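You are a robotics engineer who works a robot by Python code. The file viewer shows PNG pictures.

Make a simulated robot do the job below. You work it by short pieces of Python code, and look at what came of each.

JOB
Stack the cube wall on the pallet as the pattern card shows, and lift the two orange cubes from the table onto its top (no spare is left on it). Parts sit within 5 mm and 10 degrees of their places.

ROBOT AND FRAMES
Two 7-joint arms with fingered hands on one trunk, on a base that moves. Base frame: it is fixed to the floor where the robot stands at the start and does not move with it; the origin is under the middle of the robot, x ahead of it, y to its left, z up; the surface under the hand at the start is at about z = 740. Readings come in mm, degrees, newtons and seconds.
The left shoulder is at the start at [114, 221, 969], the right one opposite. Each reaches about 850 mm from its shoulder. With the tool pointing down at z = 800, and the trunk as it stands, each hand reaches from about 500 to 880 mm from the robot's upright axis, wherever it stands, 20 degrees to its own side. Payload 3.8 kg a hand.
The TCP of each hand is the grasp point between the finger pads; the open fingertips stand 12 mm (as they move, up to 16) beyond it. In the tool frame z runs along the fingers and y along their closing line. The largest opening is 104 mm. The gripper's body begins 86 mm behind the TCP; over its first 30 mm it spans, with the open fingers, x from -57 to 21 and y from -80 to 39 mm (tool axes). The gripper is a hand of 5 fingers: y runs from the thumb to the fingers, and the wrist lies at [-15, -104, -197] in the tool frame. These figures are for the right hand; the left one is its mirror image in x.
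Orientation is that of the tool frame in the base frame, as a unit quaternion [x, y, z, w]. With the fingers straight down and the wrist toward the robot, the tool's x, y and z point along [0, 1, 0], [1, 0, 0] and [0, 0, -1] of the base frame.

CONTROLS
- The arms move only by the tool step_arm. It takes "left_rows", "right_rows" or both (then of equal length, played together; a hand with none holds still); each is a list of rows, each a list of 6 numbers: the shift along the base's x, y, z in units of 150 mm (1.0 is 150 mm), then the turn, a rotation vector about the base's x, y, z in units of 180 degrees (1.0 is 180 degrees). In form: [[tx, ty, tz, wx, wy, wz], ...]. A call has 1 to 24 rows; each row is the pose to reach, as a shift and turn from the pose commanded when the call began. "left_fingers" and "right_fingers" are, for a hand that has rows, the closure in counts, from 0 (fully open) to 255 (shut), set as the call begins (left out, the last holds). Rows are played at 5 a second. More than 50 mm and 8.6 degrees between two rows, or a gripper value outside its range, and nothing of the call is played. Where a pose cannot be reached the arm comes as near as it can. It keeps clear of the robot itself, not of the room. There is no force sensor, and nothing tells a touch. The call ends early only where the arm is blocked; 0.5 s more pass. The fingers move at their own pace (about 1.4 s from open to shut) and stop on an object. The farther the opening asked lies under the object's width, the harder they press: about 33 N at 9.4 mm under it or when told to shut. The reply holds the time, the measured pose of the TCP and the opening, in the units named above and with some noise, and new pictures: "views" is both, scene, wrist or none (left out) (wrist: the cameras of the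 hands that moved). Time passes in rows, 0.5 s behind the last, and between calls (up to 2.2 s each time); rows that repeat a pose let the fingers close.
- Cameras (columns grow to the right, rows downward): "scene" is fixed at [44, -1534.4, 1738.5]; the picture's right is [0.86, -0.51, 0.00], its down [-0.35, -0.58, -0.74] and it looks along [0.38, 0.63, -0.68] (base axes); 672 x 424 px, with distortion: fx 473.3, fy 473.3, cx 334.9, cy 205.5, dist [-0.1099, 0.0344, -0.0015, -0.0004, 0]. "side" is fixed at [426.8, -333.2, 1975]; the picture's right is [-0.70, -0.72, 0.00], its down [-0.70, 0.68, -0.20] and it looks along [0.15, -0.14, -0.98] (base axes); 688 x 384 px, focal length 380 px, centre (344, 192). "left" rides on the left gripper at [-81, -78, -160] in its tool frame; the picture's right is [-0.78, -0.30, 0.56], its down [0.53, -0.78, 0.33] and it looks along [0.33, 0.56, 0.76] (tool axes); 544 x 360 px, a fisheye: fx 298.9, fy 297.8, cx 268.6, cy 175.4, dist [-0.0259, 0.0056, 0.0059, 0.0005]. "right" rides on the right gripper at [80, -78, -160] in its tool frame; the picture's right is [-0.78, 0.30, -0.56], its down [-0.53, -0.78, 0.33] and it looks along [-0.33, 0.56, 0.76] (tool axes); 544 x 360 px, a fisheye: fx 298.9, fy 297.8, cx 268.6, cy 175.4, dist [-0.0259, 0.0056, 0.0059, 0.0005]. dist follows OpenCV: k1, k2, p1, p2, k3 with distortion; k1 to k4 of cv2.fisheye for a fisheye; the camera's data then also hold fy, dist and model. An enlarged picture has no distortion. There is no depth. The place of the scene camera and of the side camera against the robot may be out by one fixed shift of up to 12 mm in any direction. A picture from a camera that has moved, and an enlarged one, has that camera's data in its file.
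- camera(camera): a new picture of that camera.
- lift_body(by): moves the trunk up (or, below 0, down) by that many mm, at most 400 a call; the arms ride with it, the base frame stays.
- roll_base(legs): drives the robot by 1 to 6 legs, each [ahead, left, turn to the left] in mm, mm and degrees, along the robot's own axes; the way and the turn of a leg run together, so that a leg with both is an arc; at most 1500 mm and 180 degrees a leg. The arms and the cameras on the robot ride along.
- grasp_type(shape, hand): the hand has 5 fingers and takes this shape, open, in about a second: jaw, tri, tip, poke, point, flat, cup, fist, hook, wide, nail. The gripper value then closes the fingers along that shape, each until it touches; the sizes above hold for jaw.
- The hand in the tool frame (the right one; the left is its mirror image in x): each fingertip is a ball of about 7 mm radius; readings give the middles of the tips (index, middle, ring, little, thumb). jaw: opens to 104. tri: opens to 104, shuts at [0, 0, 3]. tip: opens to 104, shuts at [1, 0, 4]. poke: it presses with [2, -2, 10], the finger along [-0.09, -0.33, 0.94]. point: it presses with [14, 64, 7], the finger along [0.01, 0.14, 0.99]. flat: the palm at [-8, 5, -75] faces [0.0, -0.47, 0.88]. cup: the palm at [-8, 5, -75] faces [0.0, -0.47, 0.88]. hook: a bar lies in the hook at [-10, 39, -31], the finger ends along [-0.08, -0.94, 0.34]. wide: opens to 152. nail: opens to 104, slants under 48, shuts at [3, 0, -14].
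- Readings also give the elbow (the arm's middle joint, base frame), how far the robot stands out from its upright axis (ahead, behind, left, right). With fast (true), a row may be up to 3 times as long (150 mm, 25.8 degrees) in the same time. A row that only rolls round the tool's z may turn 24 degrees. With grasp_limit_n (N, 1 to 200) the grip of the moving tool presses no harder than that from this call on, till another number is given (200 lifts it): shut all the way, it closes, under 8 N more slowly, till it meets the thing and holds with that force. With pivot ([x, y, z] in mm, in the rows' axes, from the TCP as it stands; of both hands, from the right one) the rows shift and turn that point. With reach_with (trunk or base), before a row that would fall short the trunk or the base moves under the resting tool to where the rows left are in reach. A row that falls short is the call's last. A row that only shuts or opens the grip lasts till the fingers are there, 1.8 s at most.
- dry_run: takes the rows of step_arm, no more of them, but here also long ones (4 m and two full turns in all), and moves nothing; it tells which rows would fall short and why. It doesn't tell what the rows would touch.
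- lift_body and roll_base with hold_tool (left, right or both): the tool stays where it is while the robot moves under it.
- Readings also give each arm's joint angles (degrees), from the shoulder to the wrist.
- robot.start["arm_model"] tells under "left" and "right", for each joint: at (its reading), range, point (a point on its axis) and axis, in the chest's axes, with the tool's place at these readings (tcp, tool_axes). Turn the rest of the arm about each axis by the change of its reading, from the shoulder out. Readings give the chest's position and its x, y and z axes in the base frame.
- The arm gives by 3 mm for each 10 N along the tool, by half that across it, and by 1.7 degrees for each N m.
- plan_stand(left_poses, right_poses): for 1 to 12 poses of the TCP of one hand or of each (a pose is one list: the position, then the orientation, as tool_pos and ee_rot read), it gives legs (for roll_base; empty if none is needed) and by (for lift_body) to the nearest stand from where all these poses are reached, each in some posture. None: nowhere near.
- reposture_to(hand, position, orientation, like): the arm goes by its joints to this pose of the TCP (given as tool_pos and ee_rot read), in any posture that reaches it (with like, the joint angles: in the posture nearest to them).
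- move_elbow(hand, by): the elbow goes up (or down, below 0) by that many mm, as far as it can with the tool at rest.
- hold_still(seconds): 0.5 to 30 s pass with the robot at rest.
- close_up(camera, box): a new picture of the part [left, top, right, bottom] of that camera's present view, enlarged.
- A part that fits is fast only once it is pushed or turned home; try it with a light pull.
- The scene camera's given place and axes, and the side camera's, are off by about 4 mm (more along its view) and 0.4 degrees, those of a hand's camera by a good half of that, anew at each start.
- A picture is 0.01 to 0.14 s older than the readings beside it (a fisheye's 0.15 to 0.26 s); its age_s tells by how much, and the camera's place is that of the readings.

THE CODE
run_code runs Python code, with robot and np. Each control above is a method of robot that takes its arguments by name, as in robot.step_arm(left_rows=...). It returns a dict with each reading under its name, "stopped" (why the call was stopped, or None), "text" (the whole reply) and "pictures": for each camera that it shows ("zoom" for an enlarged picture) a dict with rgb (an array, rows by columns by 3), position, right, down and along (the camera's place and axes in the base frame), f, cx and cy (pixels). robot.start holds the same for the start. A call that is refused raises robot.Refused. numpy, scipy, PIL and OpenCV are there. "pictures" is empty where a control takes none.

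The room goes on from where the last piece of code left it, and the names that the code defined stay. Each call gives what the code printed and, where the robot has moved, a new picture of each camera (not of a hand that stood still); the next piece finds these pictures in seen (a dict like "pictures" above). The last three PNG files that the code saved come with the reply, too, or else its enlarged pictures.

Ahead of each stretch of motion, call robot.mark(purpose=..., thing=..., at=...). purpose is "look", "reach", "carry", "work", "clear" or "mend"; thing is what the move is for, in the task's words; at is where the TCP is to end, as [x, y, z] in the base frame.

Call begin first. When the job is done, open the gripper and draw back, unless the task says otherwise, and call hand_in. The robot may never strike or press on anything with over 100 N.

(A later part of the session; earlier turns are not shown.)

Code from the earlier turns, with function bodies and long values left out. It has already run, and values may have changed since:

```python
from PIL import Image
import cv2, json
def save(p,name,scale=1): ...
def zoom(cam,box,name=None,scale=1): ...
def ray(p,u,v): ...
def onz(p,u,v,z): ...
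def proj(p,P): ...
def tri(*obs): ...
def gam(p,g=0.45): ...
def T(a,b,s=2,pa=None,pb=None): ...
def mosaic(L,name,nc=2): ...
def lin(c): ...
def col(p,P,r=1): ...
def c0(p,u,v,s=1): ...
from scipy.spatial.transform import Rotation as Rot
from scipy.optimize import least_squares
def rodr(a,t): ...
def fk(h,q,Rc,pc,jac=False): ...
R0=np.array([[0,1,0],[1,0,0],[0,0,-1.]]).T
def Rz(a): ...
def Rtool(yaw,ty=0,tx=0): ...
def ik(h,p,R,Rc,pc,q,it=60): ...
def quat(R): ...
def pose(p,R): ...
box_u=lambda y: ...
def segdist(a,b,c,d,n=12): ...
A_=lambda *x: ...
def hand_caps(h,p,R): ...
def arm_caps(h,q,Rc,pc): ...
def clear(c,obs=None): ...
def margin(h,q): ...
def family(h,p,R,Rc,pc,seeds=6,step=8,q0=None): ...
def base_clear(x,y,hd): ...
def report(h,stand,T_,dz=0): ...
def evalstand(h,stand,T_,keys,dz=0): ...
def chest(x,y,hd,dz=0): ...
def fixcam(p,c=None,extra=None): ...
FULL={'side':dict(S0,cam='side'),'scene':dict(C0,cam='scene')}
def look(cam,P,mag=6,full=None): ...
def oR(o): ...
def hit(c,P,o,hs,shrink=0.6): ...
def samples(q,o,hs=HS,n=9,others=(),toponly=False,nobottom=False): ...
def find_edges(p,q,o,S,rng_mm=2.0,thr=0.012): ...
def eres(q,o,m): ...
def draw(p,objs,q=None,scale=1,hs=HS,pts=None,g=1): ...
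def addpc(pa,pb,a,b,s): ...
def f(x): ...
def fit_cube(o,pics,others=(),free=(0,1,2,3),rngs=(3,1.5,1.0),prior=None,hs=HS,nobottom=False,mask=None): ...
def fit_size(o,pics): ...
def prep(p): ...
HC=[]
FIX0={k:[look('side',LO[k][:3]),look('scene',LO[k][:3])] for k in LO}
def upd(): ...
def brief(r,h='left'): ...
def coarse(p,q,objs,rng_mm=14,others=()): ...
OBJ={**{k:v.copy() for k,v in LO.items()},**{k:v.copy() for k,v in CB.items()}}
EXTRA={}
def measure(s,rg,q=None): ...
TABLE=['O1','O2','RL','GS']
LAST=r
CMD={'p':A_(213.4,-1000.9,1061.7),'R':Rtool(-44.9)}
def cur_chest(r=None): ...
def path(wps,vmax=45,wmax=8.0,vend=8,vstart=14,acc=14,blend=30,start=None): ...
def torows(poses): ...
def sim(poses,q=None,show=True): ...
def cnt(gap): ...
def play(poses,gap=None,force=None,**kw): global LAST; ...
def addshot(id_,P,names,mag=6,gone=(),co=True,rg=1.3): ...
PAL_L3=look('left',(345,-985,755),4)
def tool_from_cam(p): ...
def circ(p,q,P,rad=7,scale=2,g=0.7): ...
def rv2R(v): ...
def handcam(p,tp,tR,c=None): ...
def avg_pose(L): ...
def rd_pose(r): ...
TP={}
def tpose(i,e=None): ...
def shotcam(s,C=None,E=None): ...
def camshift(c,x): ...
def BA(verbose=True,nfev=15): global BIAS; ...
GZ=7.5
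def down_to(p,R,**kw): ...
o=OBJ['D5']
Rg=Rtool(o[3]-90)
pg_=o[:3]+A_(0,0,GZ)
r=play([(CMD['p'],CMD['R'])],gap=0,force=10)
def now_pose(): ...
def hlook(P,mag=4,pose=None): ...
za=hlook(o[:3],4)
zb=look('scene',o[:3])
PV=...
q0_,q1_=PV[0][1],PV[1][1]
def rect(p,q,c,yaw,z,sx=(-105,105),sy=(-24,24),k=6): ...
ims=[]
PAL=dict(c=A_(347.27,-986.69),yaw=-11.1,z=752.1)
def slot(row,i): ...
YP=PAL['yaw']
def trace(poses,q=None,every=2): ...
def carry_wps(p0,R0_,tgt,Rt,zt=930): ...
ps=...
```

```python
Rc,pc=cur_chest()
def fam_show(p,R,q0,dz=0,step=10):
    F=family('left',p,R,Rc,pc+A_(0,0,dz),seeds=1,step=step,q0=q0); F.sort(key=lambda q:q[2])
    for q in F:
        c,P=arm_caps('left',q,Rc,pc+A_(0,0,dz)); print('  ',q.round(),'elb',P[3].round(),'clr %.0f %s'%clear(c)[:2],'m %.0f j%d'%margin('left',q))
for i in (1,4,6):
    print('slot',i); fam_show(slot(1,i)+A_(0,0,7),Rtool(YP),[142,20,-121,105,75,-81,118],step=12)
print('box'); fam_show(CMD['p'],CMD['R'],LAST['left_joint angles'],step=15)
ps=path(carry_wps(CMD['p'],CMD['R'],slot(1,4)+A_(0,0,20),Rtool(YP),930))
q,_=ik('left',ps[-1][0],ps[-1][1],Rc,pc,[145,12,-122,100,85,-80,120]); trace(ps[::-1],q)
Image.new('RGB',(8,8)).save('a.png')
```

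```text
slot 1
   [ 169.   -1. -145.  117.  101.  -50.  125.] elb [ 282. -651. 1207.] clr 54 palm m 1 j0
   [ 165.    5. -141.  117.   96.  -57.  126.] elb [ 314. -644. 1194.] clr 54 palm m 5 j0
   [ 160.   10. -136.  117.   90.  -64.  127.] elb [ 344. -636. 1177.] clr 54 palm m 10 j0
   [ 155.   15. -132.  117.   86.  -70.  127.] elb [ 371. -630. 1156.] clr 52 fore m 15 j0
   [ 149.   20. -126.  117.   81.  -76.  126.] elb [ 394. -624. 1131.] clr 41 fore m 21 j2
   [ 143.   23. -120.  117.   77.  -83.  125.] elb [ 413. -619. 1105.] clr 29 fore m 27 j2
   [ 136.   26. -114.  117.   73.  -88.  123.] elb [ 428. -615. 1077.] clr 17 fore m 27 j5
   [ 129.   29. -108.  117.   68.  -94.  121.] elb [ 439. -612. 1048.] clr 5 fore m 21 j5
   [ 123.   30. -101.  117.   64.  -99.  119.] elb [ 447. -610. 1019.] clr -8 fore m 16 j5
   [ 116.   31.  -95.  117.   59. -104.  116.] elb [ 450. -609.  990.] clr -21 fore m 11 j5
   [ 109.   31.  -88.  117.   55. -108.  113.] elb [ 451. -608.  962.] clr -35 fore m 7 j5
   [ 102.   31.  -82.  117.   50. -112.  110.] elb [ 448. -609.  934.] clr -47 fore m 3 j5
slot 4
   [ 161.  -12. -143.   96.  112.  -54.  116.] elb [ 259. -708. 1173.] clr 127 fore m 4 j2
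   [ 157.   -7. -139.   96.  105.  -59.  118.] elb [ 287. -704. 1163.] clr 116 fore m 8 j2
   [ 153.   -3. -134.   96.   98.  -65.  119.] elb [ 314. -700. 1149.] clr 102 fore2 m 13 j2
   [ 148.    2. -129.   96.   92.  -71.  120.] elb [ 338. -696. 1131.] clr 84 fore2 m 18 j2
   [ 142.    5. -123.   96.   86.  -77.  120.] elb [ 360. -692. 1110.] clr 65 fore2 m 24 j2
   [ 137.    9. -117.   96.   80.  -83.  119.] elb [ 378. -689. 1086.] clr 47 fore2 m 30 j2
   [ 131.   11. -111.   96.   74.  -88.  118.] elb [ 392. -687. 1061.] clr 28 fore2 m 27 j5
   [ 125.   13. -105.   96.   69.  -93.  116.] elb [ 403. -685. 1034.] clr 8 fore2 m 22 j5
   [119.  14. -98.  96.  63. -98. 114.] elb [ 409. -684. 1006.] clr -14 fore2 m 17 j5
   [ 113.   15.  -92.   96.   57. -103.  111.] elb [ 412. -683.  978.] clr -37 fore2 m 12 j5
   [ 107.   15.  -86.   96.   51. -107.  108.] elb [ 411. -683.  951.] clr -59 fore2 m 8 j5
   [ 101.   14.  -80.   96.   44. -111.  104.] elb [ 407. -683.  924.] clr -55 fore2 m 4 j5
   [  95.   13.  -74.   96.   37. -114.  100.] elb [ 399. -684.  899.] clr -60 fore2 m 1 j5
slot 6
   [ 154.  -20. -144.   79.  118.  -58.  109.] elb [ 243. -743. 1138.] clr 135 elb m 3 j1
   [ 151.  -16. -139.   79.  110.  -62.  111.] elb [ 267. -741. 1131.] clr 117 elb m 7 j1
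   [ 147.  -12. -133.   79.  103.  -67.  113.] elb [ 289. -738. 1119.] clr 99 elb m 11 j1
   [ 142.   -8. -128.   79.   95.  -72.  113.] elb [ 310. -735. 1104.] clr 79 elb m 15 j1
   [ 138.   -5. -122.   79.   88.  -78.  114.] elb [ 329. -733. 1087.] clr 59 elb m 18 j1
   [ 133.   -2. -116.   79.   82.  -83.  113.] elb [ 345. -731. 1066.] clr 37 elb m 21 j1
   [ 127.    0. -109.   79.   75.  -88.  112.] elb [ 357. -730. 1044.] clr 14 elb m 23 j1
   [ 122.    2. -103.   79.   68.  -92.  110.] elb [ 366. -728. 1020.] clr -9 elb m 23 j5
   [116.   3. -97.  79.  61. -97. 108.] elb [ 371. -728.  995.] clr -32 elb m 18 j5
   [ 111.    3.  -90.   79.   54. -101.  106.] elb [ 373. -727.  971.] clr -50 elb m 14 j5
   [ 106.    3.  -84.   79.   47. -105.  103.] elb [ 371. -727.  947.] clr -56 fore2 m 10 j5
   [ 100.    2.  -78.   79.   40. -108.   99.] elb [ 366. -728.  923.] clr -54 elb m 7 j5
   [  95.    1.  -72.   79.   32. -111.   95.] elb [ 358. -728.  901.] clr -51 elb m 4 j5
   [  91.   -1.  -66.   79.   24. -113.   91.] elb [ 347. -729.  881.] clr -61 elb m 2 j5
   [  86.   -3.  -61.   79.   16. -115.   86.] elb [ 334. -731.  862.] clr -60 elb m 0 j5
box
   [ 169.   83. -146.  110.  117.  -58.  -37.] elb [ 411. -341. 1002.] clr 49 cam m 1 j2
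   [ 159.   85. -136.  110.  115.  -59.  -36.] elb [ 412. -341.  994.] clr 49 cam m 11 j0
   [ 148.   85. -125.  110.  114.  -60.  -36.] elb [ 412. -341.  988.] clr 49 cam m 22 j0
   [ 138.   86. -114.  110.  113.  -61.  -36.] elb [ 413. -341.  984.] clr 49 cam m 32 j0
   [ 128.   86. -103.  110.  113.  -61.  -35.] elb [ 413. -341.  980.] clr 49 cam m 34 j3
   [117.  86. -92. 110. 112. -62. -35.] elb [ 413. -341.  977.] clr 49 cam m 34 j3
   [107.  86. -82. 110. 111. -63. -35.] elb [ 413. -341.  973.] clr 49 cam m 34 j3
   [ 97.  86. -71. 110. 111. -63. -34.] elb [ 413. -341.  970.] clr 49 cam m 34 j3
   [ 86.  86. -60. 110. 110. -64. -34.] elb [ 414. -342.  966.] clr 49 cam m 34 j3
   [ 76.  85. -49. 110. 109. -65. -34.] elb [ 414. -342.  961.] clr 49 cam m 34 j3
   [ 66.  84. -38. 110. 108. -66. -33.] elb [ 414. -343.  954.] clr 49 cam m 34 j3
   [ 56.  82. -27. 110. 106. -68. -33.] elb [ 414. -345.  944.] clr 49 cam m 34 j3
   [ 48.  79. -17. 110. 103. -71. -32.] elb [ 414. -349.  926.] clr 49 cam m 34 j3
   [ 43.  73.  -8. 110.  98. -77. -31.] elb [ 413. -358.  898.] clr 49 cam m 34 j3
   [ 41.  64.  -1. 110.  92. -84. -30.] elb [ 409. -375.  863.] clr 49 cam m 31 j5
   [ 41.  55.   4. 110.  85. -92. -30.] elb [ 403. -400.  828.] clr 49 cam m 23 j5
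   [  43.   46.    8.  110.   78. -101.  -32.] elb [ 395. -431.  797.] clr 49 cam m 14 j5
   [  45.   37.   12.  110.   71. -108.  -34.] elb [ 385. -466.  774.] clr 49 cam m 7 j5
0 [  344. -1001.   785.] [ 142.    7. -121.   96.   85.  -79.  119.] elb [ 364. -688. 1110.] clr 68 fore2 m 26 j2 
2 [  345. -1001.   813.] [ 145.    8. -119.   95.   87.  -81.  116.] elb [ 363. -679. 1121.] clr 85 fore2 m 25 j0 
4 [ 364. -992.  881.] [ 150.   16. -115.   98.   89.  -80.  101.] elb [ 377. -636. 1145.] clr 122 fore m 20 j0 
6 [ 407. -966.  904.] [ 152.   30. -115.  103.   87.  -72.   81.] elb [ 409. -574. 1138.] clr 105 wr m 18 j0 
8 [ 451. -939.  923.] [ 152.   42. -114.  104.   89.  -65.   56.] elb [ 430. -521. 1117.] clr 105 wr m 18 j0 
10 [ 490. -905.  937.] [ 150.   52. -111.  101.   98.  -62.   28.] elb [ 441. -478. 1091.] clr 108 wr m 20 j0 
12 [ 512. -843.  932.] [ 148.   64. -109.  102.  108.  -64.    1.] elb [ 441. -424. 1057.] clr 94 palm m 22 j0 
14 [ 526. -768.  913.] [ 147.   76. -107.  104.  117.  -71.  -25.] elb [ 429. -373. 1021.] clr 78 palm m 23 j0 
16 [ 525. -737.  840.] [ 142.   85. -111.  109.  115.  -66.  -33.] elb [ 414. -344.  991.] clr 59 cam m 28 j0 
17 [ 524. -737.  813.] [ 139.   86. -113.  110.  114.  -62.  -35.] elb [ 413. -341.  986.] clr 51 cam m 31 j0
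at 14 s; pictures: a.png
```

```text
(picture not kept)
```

```python
robot.mark(purpose='carry',thing='dark blue cube to pallet place 4',at=[float(x) for x in slot(1,4)+A_(0,0,GZ)])
r=play(path([(CMD['p']+A_(0,0,110),CMD['R'])],vstart=8,acc=10,vend=15))
Rc,pc=cur_chest(); fam_show(CMD['p'],CMD['R'],LAST['left_joint angles'],step=20)
upd()
def inhand_fit(o0=None,extra_pics=(),show=False):
    tp,tR=now_pose(); p=hlook(tp+A_(0,0,-7),4.5,(tp,tR))
    yaw=np.degrees(np.arctan2(tR[1,1],tR[0,1]))
    o=np.r_[tp+tR@(A_(0,0.3,GZ) if o0 is None else o0),yaw,0,0]
    o,info,ms=fit_cube(o,[p]+list(extra_pics),free=(0,1,2,3,4,5),rngs=(2.5,1.5,0.8,0.6),prior=[2,2,1.5,4,4,4])
    loc=tR.T@(o[:3]-tp); rel=np.degrees(Rot.from_matrix(tR.T@oR(o)@Rz(-yaw)@Rtool(yaw)).as_rotvec())
    return o,loc,rel,info,p,ms
o,loc,rel,info,p,ms=inhand_fit(); print(o,loc,rel,info)
zb=look('scene',CMD['p']); mosaic([draw(p,[o],p['q'],g=0.7),draw(zb,[o],g=0.8)],'a.png')
```

```text
t 15.7 cmd [ 524.5 -737.1  909.9] err [-0.9  0.8 -2.5] [-0.1  0.  -0.4] gap 23.5 q [ 95  80 -50 106 112 -81 -28] chz 987.0 clr 64 palm
   [ 162.   80. -123.  105.  121.  -72.  -31.] elb [ 416. -352. 1020.] clr 67 palm m 8 j0
   [ 149.   81. -109.  105.  119.  -74.  -30.] elb [ 419. -354. 1009.] clr 67 palm m 21 j0
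   [136.  82. -94. 105. 117. -76. -29.] elb [ 422. -356. 1000.] clr 67 palm m 34 j0
   [122.  82. -80. 105. 115. -77. -29.] elb [ 424. -358.  991.] clr 67 palm m 38 j5
   [109.  81. -65. 105. 113. -79. -28.] elb [ 426. -361.  982.] clr 67 palm m 36 j5
   [ 96.  80. -50. 105. 111. -81. -27.] elb [ 429. -366.  971.] clr 67 palm m 34 j5
   [ 83.  77. -36. 105. 108. -85. -26.] elb [ 432. -373.  955.] clr 67 palm m 30 j5
   [ 73.  72. -22. 105. 103. -90. -24.] elb [ 436. -386.  931.] clr 67 palm m 25 j5
   [ 67.  63. -10. 105.  96. -97. -23.] elb [ 440. -411.  898.] clr 67 palm m 18 j5
   [  65.   52.   -1.  105.   88. -107.  -22.] elb [ 439. -450.  863.] clr 67 palm m 8 j5
[ 524.  -736.5  904.8  -99.1    0.4    1.9] [-0.4 -0.2  3.8] [ 2.   0.3 -0.8] [(63, 0.09)]
at 16 s; pictures: scene, left, side, a.png
```

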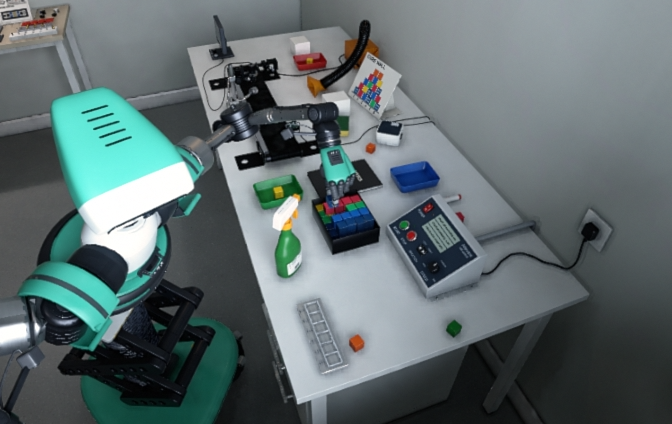

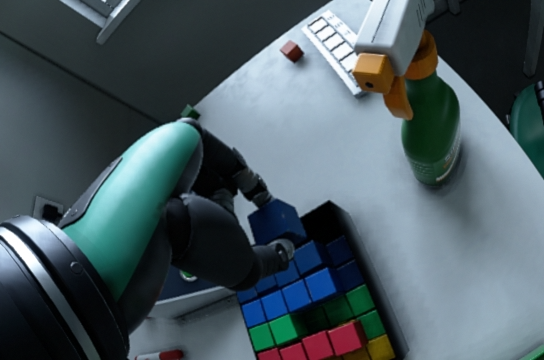

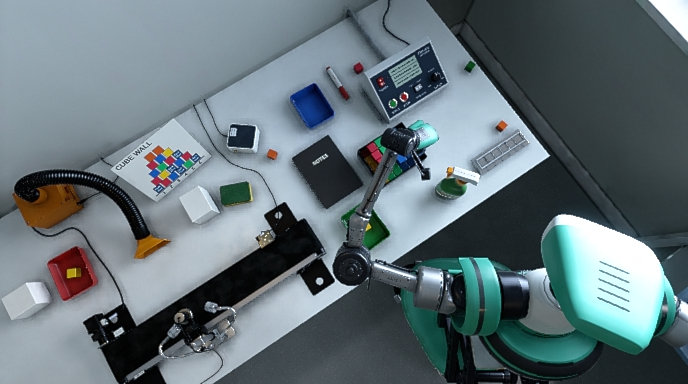

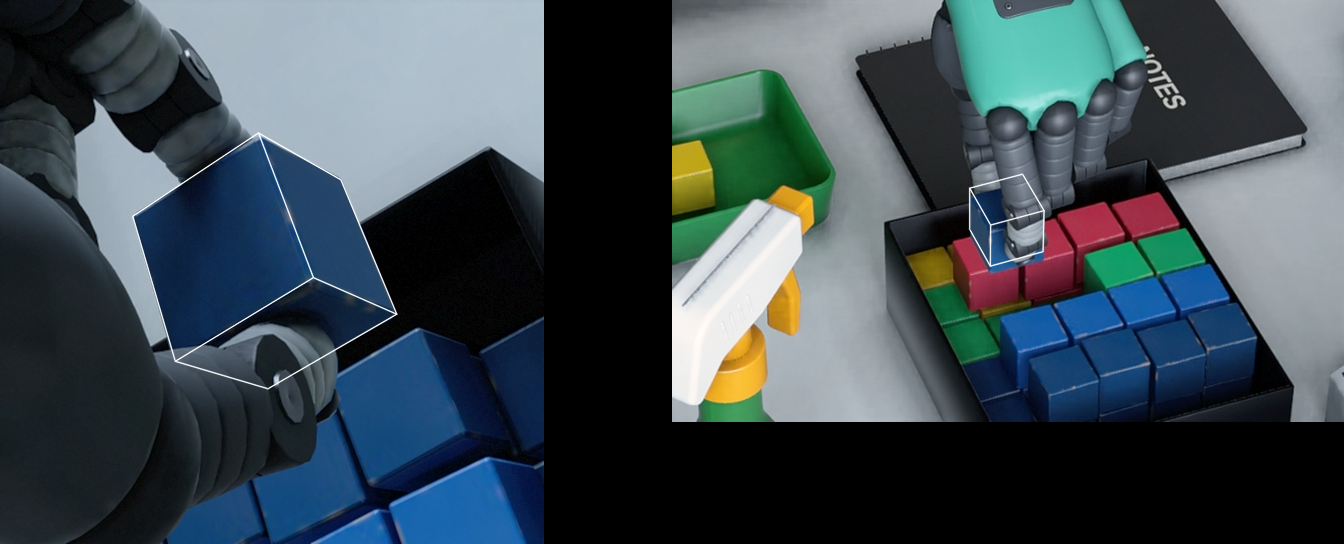

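```python
r=robot.move_elbow(hand='left',by=34); LAST=r; brief(r); print(A_(*r['left_tool_pos'])-CMD['p'])
print(robot.dry_run(left_rows=[[0]*6])['text'], CMD['p']+np.array(r['left_fingertips'])@CMD['R'].T)
tgt=slot(1,4)+A_(0,0,24)
ps=path([(A_(505,-900,945),Rtool(-70),90),(A_(tgt[0]+8,tgt[1]+3,880),Rtool(YP-6),60),(tgt+A_(0,0,25),Rtool(YP),10),(tgt,Rtool(YP))]); trace(ps)
Image.new('RGB',(8,8)).save('a.png')
```

```text
stop None t 17.3 tcp [524.4, -737.0, 907.7] gap 23.5 q [136.0, 82.0, -95.1, 105.6, 116.9, -75.4, -29.5] elb [421.7, -353.6, 998.7] base [-62.0, -587.8, -44.9] chest [-8.4, -641.7, 987.3]
[-0.1  0.1 -2.2]
every row is in reach
left fingertips at the last pose, as now bent (base frame): [[521.0, -755.0, 905.0], [534.0, -736.0, 966.0], [550.0, -736.0, 973.0], [562.0, -737.0, 979.0], [528.0, -720.0, 905.0]] [[ 522.1 -754.1  907.1]
 [ 534.1 -735.9  967.8]
 [ 550.  -736.2  974.9]
 [ 562.1 -737.8  980.9]
 [ 528.7 -720.5  906.7]]
0 [ 523. -750.  913.] [136.  80. -95. 105. 115. -74. -25.] elb [ 425. -363. 1005.] clr 71 palm m 34 j0 
2 [ 515. -817.  927.] [138.  70. -96. 104. 106. -69.  -4.] elb [ 443. -407. 1028.] clr 85 palm m 32 j0 
4 [ 497. -891.  937.] [140.  56. -99. 101.  95. -67.  23.] elb [ 451. -468. 1059.] clr 103 wr m 30 j0 
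6 [ 458. -931.  925.] [ 142.   46. -102.  104.   85.  -71.   52.] elb [ 446. -513. 1082.] clr 102 wr m 28 j0 
8 [ 412. -960.  906.] [ 143.   34. -105.  104.   80.  -78.   78.] elb [ 431. -568. 1102.] clr 101 wr m 27 j0 
10 [ 367. -989.  884.] [ 142.   20. -106.   99.   81.  -87.   99.] elb [ 403. -633. 1111.] clr 98 fore2 m 28 j5 
12 [  345. -1001.   818.] [ 136.   12. -109.   95.   79.  -89.  114.] elb [ 387. -677. 1088.] clr 61 fore2 m 26 j5 
14 [  344. -1001.   789.] [ 134.   11. -112.   96.   77.  -88.  117.] elb [ 388. -684. 1076.] clr 44 fore2 m 27 j5
at 17 s; pictures: scene, side, a.png
```

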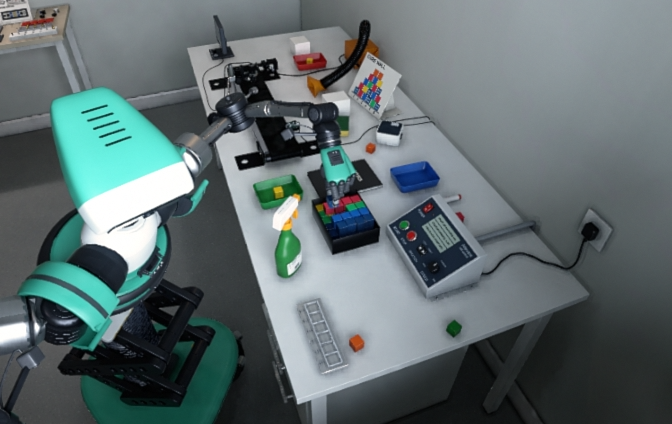

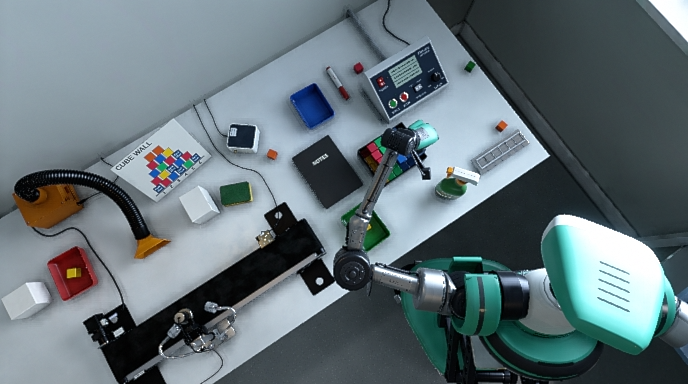

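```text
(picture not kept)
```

```python
CMD['p']=CMD['p']+A_(-0.3,0.4,-1.9); CMD['R']=rv2R([0,0,-0.35])@CMD['R']
ps=path([(A_(505,-900,945),Rtool(-70),90),(A_(385,-977,900),Rtool(-25))],vend=15); q=sim(ps)
r=play(ps); print(r['left_elbow'])
ps=path([(A_(tgt[0]+4,tgt[1]+2,875),Rtool(YP-3),60),(tgt+A_(0,0,25),Rtool(YP),10),(tgt,Rtool(YP))]); trace(ps)
Image.new('RGB',(8,8)).save('a.png')
```

```text
sim rows 12 end q [ 143.   25. -105.  100.   81.  -86.   93.] elb [ 412. -611. 1113.] clr 69 palm head row 0 margin 26 j0 row 9
t 20.1 cmd [ 385. -977.  900.] err [0.5 0.7 0.8] [ 0.1 -0.1  0.3] gap 23.6 q [ 144   25 -105  100   82  -86   93] chz 984.8 clr 107 fore2
[413.1, -608.6, 1115.4]
0 [ 377. -982.  895.] [ 144.   23. -106.   99.   82.  -87.   96.] elb [ 407. -621. 1114.] clr 104 fore2 m 26 j0 
2 [  347. -1000.   849.] [ 140.   13. -108.   95.   82.  -90.  111.] elb [ 386. -668. 1101.] clr 81 fore2 m 25 j5 
4 [  344. -1001.   796.] [ 136.   11. -111.   96.   79.  -88.  117.] elb [ 387. -683. 1080.] clr 49 fore2 m 27 j5 
5 [  344. -1001.   789.] [ 135.   11. -112.   96.   78.  -87.  117.] elb [ 388. -684. 1077.] clr 45 fore2 m 28 j5
at 20 s; pictures: scene, left, side, a.png
```

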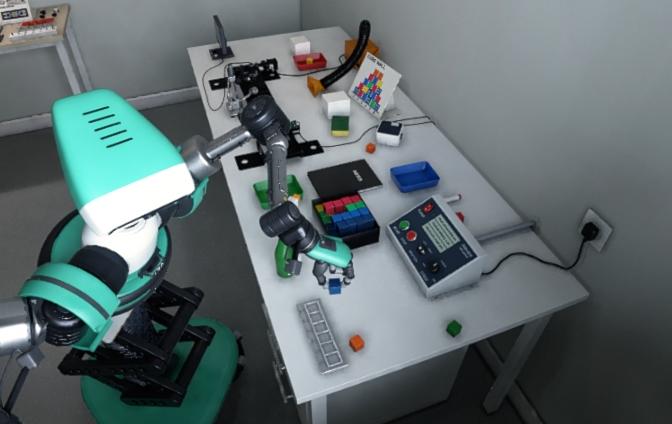

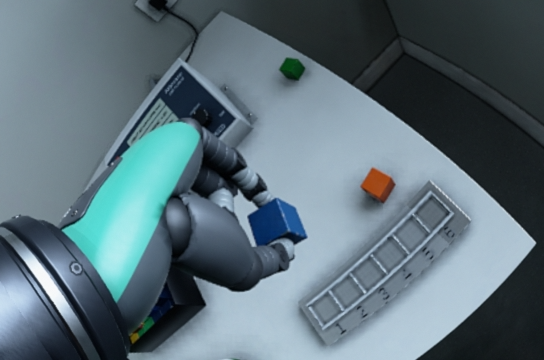

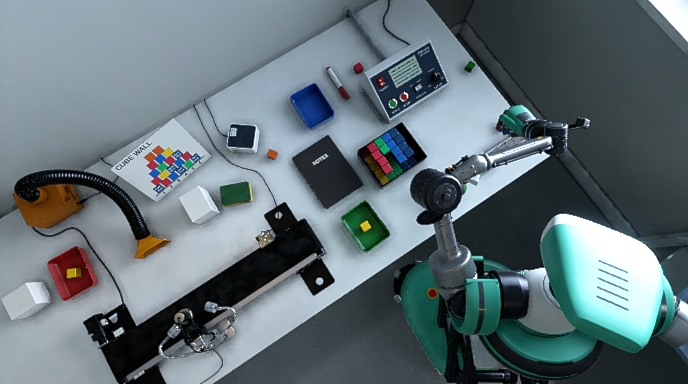

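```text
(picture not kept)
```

```python
upd(); TP['l5']=now_pose(); EXTRA['l5']=np.zeros(6)
s7=addshot('l5',OBJ['O1'][:3],['O1']); s8=addshot('l5',OBJ['GS'][:3],['GS']); PAL_L5=look('left',(347,-987,755),2.3); HELD5=[look('left',CMD['p']-A_(0,0,6),4.5),look('scene',CMD['p'])]
Rc,pc=cur_chest()
F=family('left',CMD['p'],CMD['R'],Rc,pc,seeds=1,step=7,q0=LAST['left_joint angles']); F=[q for q in F if q[2]<-104]; F.sort(key=lambda q:-q[2])
def simq(poses,q):
    worst=1e9; wm=1e9
    for p,R in poses:
        q,n=ik('left',p,R,Rc,pc,q); worst=min(worst,clear(arm_caps('left',q,Rc,pc)[0])[0]); wm=min(wm,margin('left',q)[0]) if n<1 else -1
    return round(worst),round(wm)
for q in F[:6]:
    out=[]
    for t_ in (slot(1,1),slot(1,4),slot(1,6),slot(5,1)+A_(0,0,50)):
        out.append(simq(path([(t_+A_(0,0,60),Rtool(YP)),(t_+A_(0,0,6),Rtool(YP))]),q))
    for k in ('D1','R4','R1'):
        o=OBJ[k][:3]; out.append(simq(path([(A_(505,-900,945),Rtool(-70),90),(o+A_(0,0,110),Rtool(-100),50),(o+A_(0,0,6),Rtool(-100))]),q))
    print(q.round(),fk('left',q,Rc,pc)[2][3].round(),out)
Image.new('RGB',(8,8)).save('a.png')
```

```text
l5 ['O1'] [-0.2  0.2]
l5 ['GS'] [-1.8 -0.6]
[ 144.   25. -105.  100.   82.  -86.   93.] [ 412. -611. 1113.] [(17, 25), (33, 26), (24, 23), (113, 17), (101, 26), (89, 26), (100, 26)]
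[ 148.   24. -109.  100.   85.  -83.   94.] [ 403. -609. 1127.] [(25, 22), (44, 23), (36, 21), (124, 17), (101, 22), (89, 22), (100, 22)]
[ 151.   23. -113.  100.   88.  -79.   94.] [ 394. -608. 1141.] [(34, 18), (55, 19), (48, 20), (127, 14), (101, 18), (89, 18), (100, 18)]
[ 155.   21. -117.  100.   91.  -76.   94.] [ 384. -607. 1154.] [(41, 15), (67, 16), (60, 16), (127, 10), (101, 14), (89, 14), (100, 14)]
[ 158.   19. -121.  100.   94.  -73.   94.] [ 372. -606. 1167.] [(49, 11), (78, 13), (71, 13), (127, 7), (101, 11), (89, 11), (100, 11)]
[ 161.   17. -125.  100.   97.  -70.   93.] [ 360. -606. 1178.] [(54, 7), (89, 9), (83, 10), (128, 4), (101, 8), (89, 8), (100, 8)]
at 20 s; pictures: a.png
```

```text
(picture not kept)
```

```python
r=robot.move_elbow(hand='left',by=26); LAST=r; brief(r)
tgt=slot(1,4)+A_(0,0,5.6+11)
ps=path([(A_(tgt[0]+4,tgt[1]+2,870),Rtool(YP-3),60),(tgt+A_(0,0,25),Rtool(YP),10),(tgt,Rtool(YP))],vend=4,acc=10); sim(ps)
r=play(ps); upd()
tp,tR=now_pose(); print(tool_from_cam(FULL['left'])[0]-CMD['p'])
za=hlook(slot(1,4)+A_(-3,-12,0),2.6); zb=look('scene',slot(1,4))
def pal_lines():
    Rp=Rz(PAL['yaw']); W=lambda n,s,z:A_(*PAL['c'],PAL['z']+z)+Rp@A_(n,-s,0)
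    L=[(W(-14,s,3.9),W(14,s,3.9)) for s in range(-90,91,30)]
    L+=[(W(n,-91.3,3.9),W(n,91.3,3.9)) for n in (-18,18,-15.3,15.3)]
    return L
def dpal(im,q,scale=1):
    for a,b in pal_lines():
        uv=proj(q,[a+(b-a)*t for t in np.linspace(0,1,10)]); cv2.polylines(im,[np.round(((uv+.5)*scale-.5)*16).astype(np.int32)],False,(255,0,0),1,cv2.LINE_AA,4)
    return im
o=np.r_[tp+tR@A_(-0.3,0,5.6),YP]
mosaic([dpal(draw(za,[o],za['q'],1.3,g=0.8),za['q'],1.3),dpal(draw(zb,[o],scale=1.6,g=0.8),fixcam(zb),1.6)[:,190:890]],'a.png')
```

```text
stop None t 21.1 tcp [386.0, -976.5, 900.3] gap 23.6 q [151.8, 22.4, -114.1, 100.2, 88.1, -79.1, 93.7] elb [392.5, -606.2, 1142.3] base [-61.9, -587.8, -44.9] chest [-7.5, -643.0, 986.7]
sim rows 7 end q [ 142.    7. -120.   96.   85.  -80.  119.] elb [ 367. -689. 1106.] clr 65 fore2 head row 6 margin 19 j0 row 0
t 22.9 cmd [  344.4 -1001.4   781.2] err [ 2.6  0.5 -1.8] [-0.2  0.4  0.2] gap 23.6 q [ 138    9 -117   96   81  -82  118] chz 986.8 clr 54 fore2
[ 3.5  0.9 -0.6]
at 23 s; pictures: scene, left, side, a.png
```

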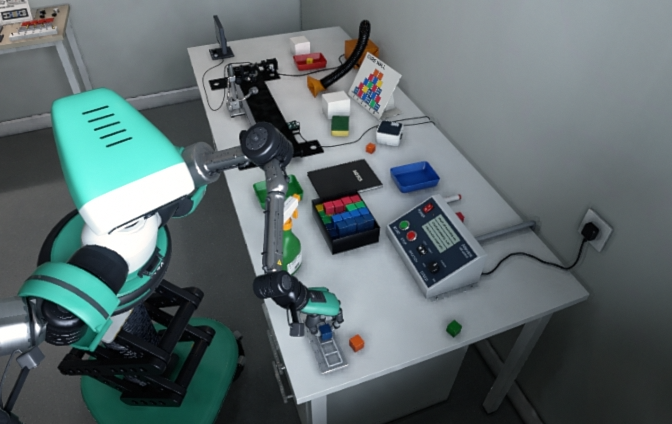

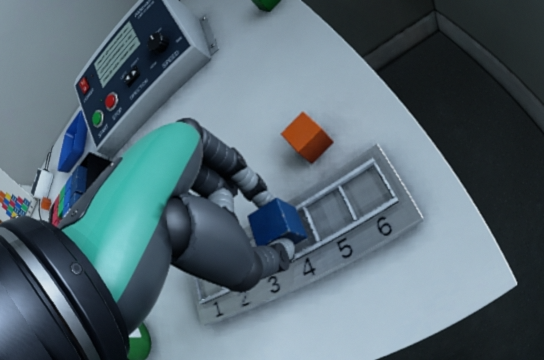

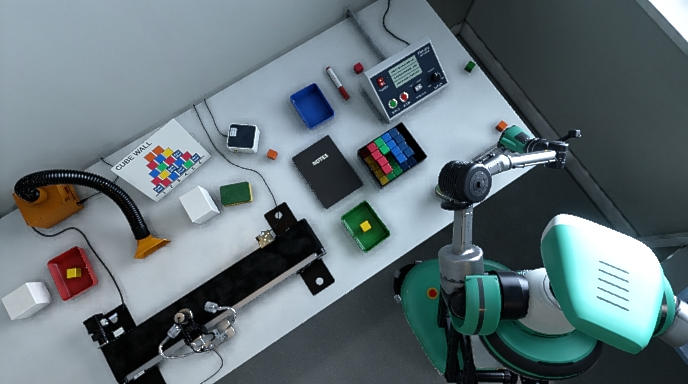

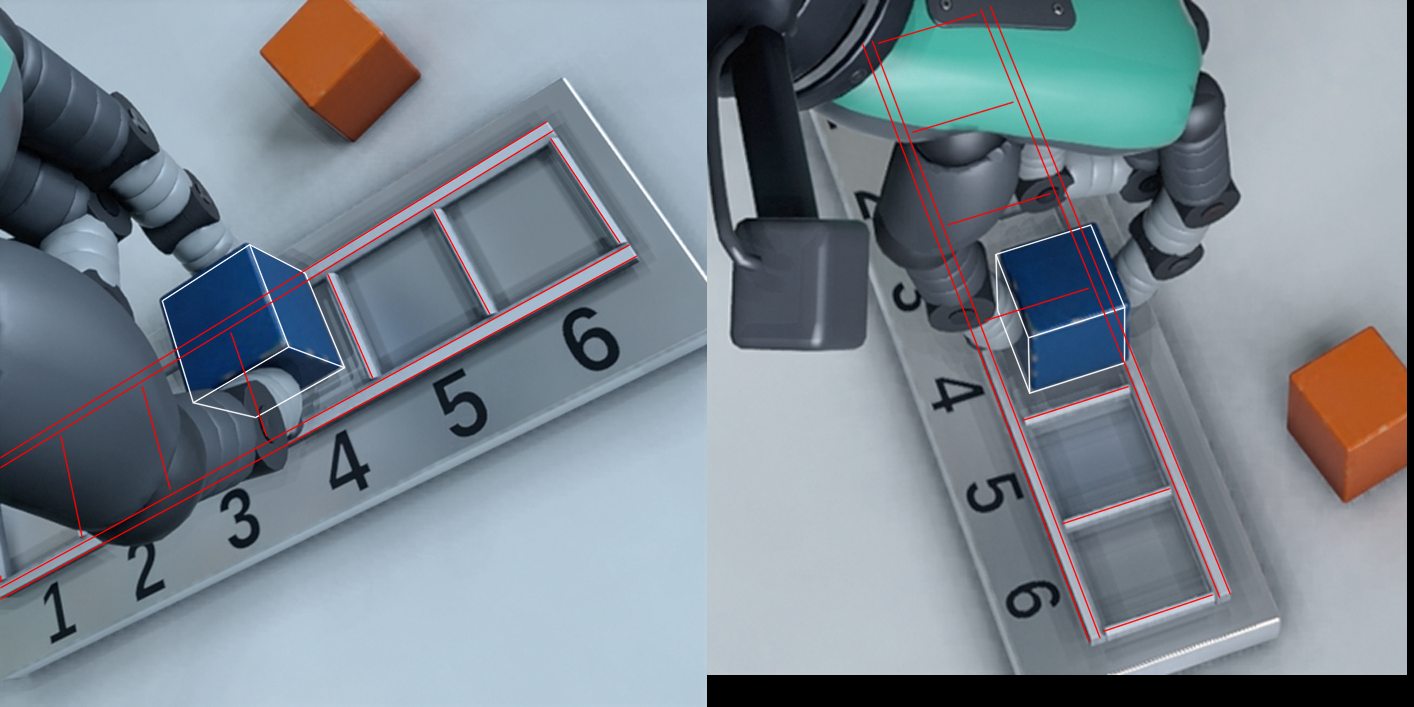

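```python
HS=A_(12.6,12.6,12.6)
def satmask(p,q,o,S,thr=0.3):
    if len(S)==0: return S
    R=oR(o); P=o[:3]+S[:,:3]@R.T; uv=proj(q,P); c=proj(q,o[:3])[0]; ppm=q['f']/np.linalg.norm(o[:3]-q['position'])
    d=c-uv; d/=np.linalg.norm(d,axis=1)[:,None]+1e-9; ok=np.ones(len(S),bool); g=p['rgb'].astype(float); H,W=g.shape[:2]
    for k in (2.2,):
        x=np.round(uv+d*k*ppm).astype(int); ins=(x[:,0]>=0)&(x[:,0]<W)&(x[:,1]>=0)&(x[:,1]<H); x[:,0]=x[:,0].clip(0,W-1); x[:,1]=x[:,1].clip(0,H-1)
        col_=g[x[:,1],x[:,0]]; sat=(col_.max(1)-col_.min(1))/(col_.max(1)+8); ok&=ins&(sat>thr+0.12)
    return S[ok]
def edges(p,q,o,rg,others=(),nobottom=False,n=9):
    return find_edges(p,q,o,satmask(p,q,o,samples(q,o,HS,n=n,others=[(x,HS) for x in others],nobottom=nobottom)),rg)
def o_from(tp,tR,loc,rel):
    R=tR@rv2R(rel)@R0.T; yaw=np.degrees(np.arctan2(R[1,0]-R[0,1],R[0,0]+R[1,1])); t=np.degrees(Rot.from_matrix(Rz(-yaw)@R).as_rotvec())
    return np.r_[tp+tR@loc,yaw,t[:2]]
def meas_pose(): return avg_pose([rd_pose(LAST),tool_from_cam(FULL['left'])])
WALL={}
def statics(): return {**{k:v for k,v in OBJ.items()},**WALL}
def joint(marks,loc0=None,rel0=(0,0,0),scene=True,side=False,lp=(1.5,1.0,0.7),rp=(3,4,3),verbose=True):
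    """tool pose (and held cube) from landmarks in the hand camera, held cube also in the fixed cameras"""
    upd(); tp0,tR0=meas_pose(); ST=statics(); held=loc0 is not None
    x=np.zeros(12); x[6:9]=loc0 if held else 0; x[9:]=rel0; x0=x.copy()
    un=lambda x:(tp0+x[:3],rv2R(x[3:6])@tR0)
    items=[(look('left',ST[k][:3],4.5),k) for k in marks]
    if held:
        c=tp0+tR0@x[6:9]; items.append((look('left',c,4.5),None))
        if scene: items.append((look('scene',c),None))
        if side: items.append((look('side',c),None))
    def geo(x,p,k):
        tp,tR=un(x); q=handcam(p,tp,tR) if p['cam']=='left' else fixcam(p)
        return q,(ST[k] if k else o_from(tp,tR,x[6:9],x[9:]))
    rob=lambda r:np.sign(r)*np.sqrt(np.log1p(r*r))
    for rg in (2.5,1.6,1.0,0.7):
        ms=[]; hc=[o_from(*un(x),x[6:9],x[9:])] if held else []
        for p,k in items:
            q,o=geo(x,p,k); oth=[v for j,v in ST.items() if j!=k and np.linalg.norm(v[:3]-o[:3])<70]+(hc if k else [])
            ms.append(edges(p,q,o,rg,oth,nobottom=(k is not None and k not in TABLE)))
        def f(x):
            out=[rob(eres(*geo(x,p,k),m)/max(0.25,rg/5))*(0.5 if k else 0.7) for (p,k),m in zip(items,ms)]
            return np.concatenate(out+[x[:3]/0.8,x[3:6]/0.12,(x[6:9]-x0[6:9])/A_(*lp),(x[9:]-x0[9:])/A_(*rp)])
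        x=least_squares(f,x,max_nfev=20).x
    tp,tR=un(x); res=dict(tp=tp,tR=tR,loc=x[6:9],rel=x[9:],items=items,o=o_from(tp,tR,x[6:9],x[9:]) if held else None)
    res['geo']=[geo(x,p,k) for p,k in items]
    res['info']=[(k or p['cam'],len(m[0]),round(float(np.median(np.abs(eres(*geo(x,p,k),m)))),2) if len(m[0]) else None) for (p,k),m in zip(items,ms)]
    if verbose: print('tool-cmd',tp-CMD['p'],'(vs readings',x[:3],') rot',np.degrees(Rot.from_matrix(tR@CMD['R'].T).as_rotvec()),*(['loc',res['loc'],'rel',res['rel'],'cube',res['o']] if held else []),res['info'])
    return res
def crop(p,q,objs,c,size=300,mm=60,g=0.8):
    ppm=q['f']/np.linalg.norm(c-q['position']); sc=size/(mm*ppm); im=draw(p,objs,q,sc,hs=HS,g=g); u,v=(proj(q,c)[0]*sc).astype(int)
    im=np.pad(im,((size,size),(size,size),(0,0))); u=int(np.clip(u,0,im.shape[1]-2*size)); v=int(np.clip(v,0,im.shape[0]-2*size)); return im[v+size//2:v+size//2+size,u+size//2:u+size//2+size]
def jcrops(res,size=260): return [crop(p,q,[o],o[:3],size) for (p,k),(q,o) in zip(res['items'],res['geo'])]
def nt(d): 
    v=Rz(-YP)@np.array(d[:3]); return v   # across the wall, toward place 1, up
J=joint(['O1'],A_(-0.3,0,5.6)); print('cube - slot',nt(J['o'][:3]-slot(1,4)),'yaw',J['o'][3]-YP)
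q=handcam(za,J['tp'],J['tR'])
mosaic(jcrops(J,300)+[rect(za,q,PAL['c'],YP,756,sx=(15,105),k=6)],'a.png',4)
im=rect(za,q,PAL['c'],YP,756,sx=(15,105),k=8).copy()
for s in range(30,91,30): cv2.line(im,((s-15)*8,0),((s-15)*8,384),(255,0,0),1)
for s in (-18,0,18): cv2.line(im,(0,(24-s)*8),(720,(24-s)*8),(255,0,0),1)
mosaic(jcrops(J,300),'a.png',3); save(im,'b.png')
```

```text
tool-cmd [ 2.4  0.6 -1.3] (vs readings [-0.6 -0.2 -0.1] ) rot [-0.2  0.4  0.1] loc [0.2 0.5 5.4] rel [ 0.6 -0.6 -0.1] cube [  347.3 -1000.8   774.5   -10.9    -0.9     0.9] [('O1', 33, 0.09), ('left', 56, 0.05), ('scene', 59, 0.09)]
cube - slot [2.8 1.2 9.9] yaw 0.22531571692520203
at 23 s; pictures: a.png, b.png
```

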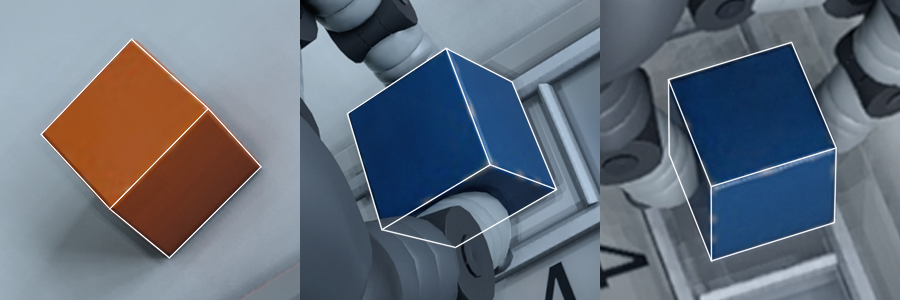

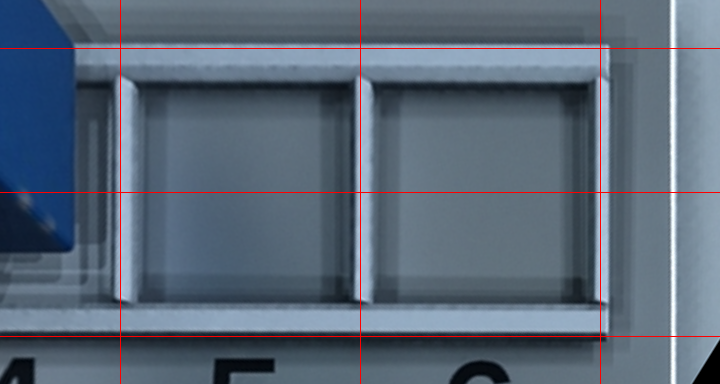

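```python
d=slot(1,4)+A_(0,0,5.5)-J['o'][:3]
Rn=rv2R([0,0,-0.2])@CMD['R']
r=play([(CMD['p']+d*A_(.8,.8,.5),Rn),(CMD['p']+d,Rn)])
J=joint(['O1'],J['loc'],J['rel']); print('cube - slot',nt(J['o'][:3]-slot(1,4)),'yaw',J['o'][3]-YP)
mosaic(jcrops(J,260),'a.png',3)
```

```text
t 23.6 cmd [  341.4 -1002.    776.8] err [ 0.5 -1.4 -1.3] [-0.2  0.4  0.4] gap 23.6 q [ 138    8 -117   96   81  -82  119] chz 986.8 clr 51 fore2
tool-cmd [ 0.6 -0.7 -1.3] (vs readings [0.1 0.6 0.1] ) rot [-0.2  0.4  0.5] loc [0.2 0.7 5.6] rel [ 0.9 -1.9  0.4] cube [  342.6 -1002.7   769.8   -11.2    -2.2     1.2] [('O1', 33, 0.09), ('left', 48, 0.08), ('scene', 54, 0.1)]
cube - slot [-1.5 -1.6  5.2] yaw -0.11014780343007402
at 24 s; pictures: scene, left, side, a.png
```

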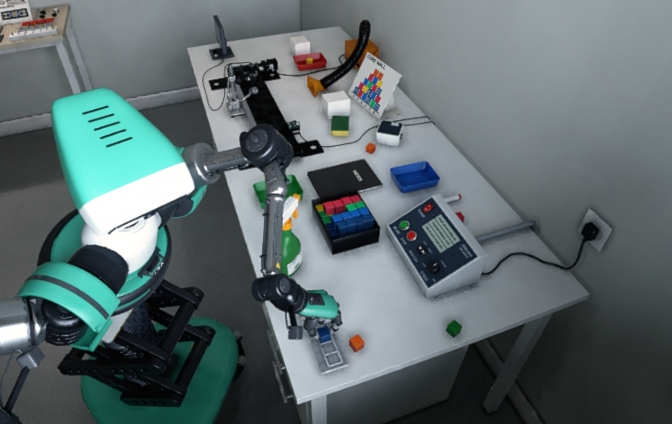

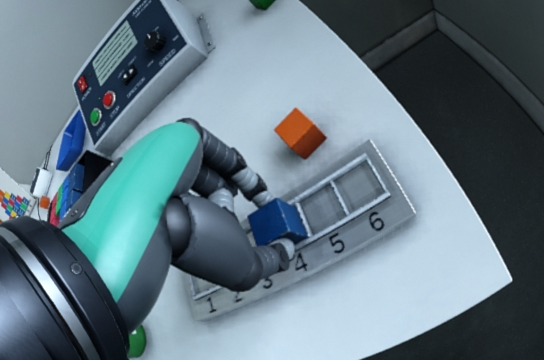

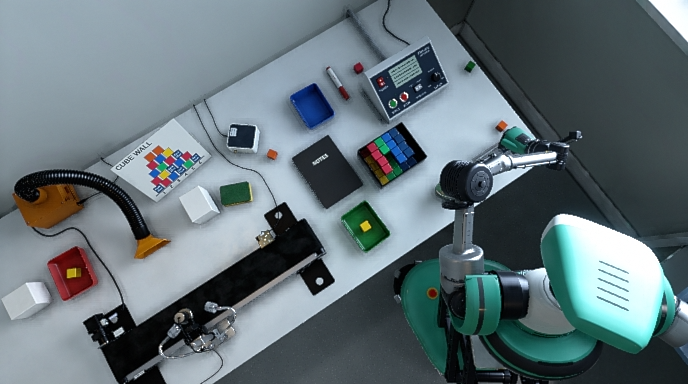

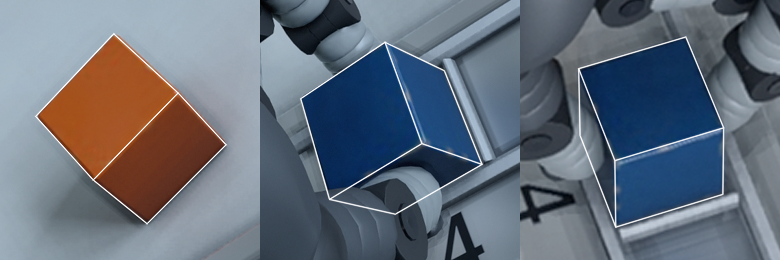

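```python
def settle(s=0.5):
    global LAST
    LAST=robot.hold_still(seconds=s)
settle(); brief(LAST)
J=joint(['O1'],J['loc'],J['rel']); print('cube - slot',nt(J['o'][:3]-slot(1,4)),'yaw',J['o'][3]-YP, [p['age_s'] for p,k in J['items']])
mosaic(jcrops(J,260),'a.png',3)
```

```text
stop None t 24.1 tcp [341.6, -1003.6, 775.2] gap 23.6 q [137.7, 8.4, -116.9, 95.7, 81.1, -82.5, 119.2] elb [378.6, -689.5, 1087.3] base [-62.0, -587.8, -44.9] chest [-7.8, -642.9, 986.8]
tool-cmd [ 0.2 -1.  -1.7] (vs readings [-0.   0.4  0. ] ) rot [-0.2  0.4  0.4] loc [0.1 0.6 5.5] rel [ 1.  -2.3  0.2] cube [  342.2 -1003.1   769.5   -11.1    -2.5     1.4] [('O1', 35, 0.06), ('left', 52, 0.07), ('scene', 56, 0.12)]
cube - slot [-1.8 -2.1  4.9] yaw 0.030620142712578513 [0.187, 0.187, 0.041]
at 24 s; pictures: scene, side, a.png
```

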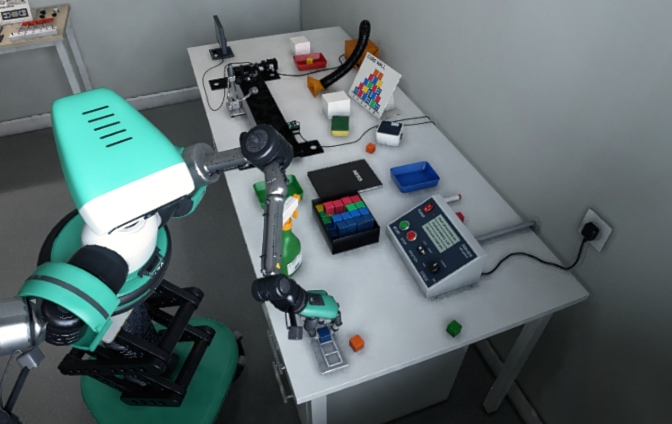

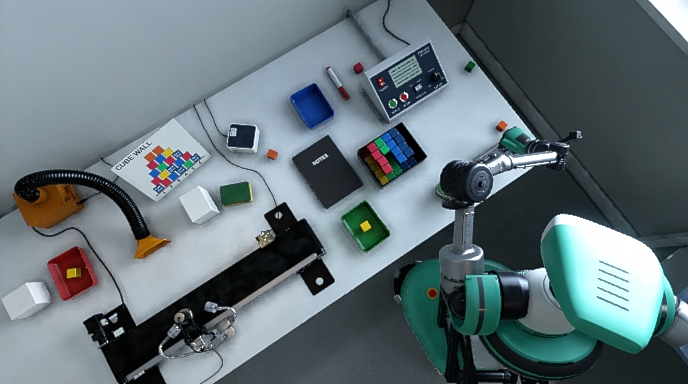

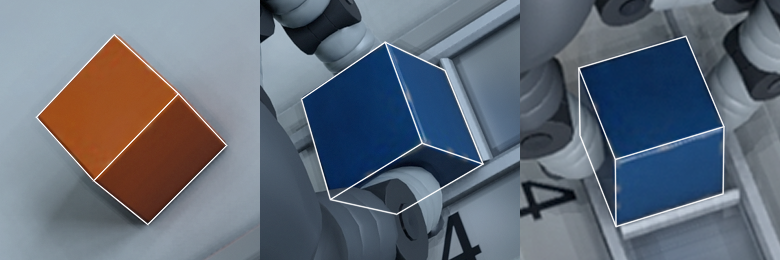

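```python
d=slot(1,4)-J['o'][:3]; p0=CMD['p'].copy(); Rn=CMD['R']
r=play([(p0+d*A_(1,1,0),Rn),(p0+d*A_(1,1,.3),Rn),(p0+d*A_(1,1,.7),Rn),(p0+d,Rn)])
J=joint(['O1'],J['loc'],J['rel']); print('cube - slot',nt(J['o'][:3]-slot(1,4)),'yaw',J['o'][3]-YP)
mosaic(jcrops(J,300),'a.png',3)
```

```text
t 25.3 cmd [  343.6 -1000.3   771.8] err [ 0.8 -0.8  1.5] [-0.2  0.4  0.4] gap 23.6 q [ 136   10 -116   96   79  -84  119] chz 986.7 clr 43 fore2
tool-cmd [ 0.2 -0.4 -0.1] (vs readings [-0.4  0.6 -0.5] ) rot [-0.2  0.4  0.4] loc [0.4 0.8 5.8] rel [ 0.5 -1.3  0.2] cube [  344.6 -1000.5   765.9   -11.1    -1.6     0.8] [('O1', 31, 0.04), ('left', 59, 0.07), ('scene', 55, 0.09)]
cube - slot [0.1 0.9 1.3] yaw 0.009415638012256977
at 25 s; pictures: scene, left, side, a.png
```

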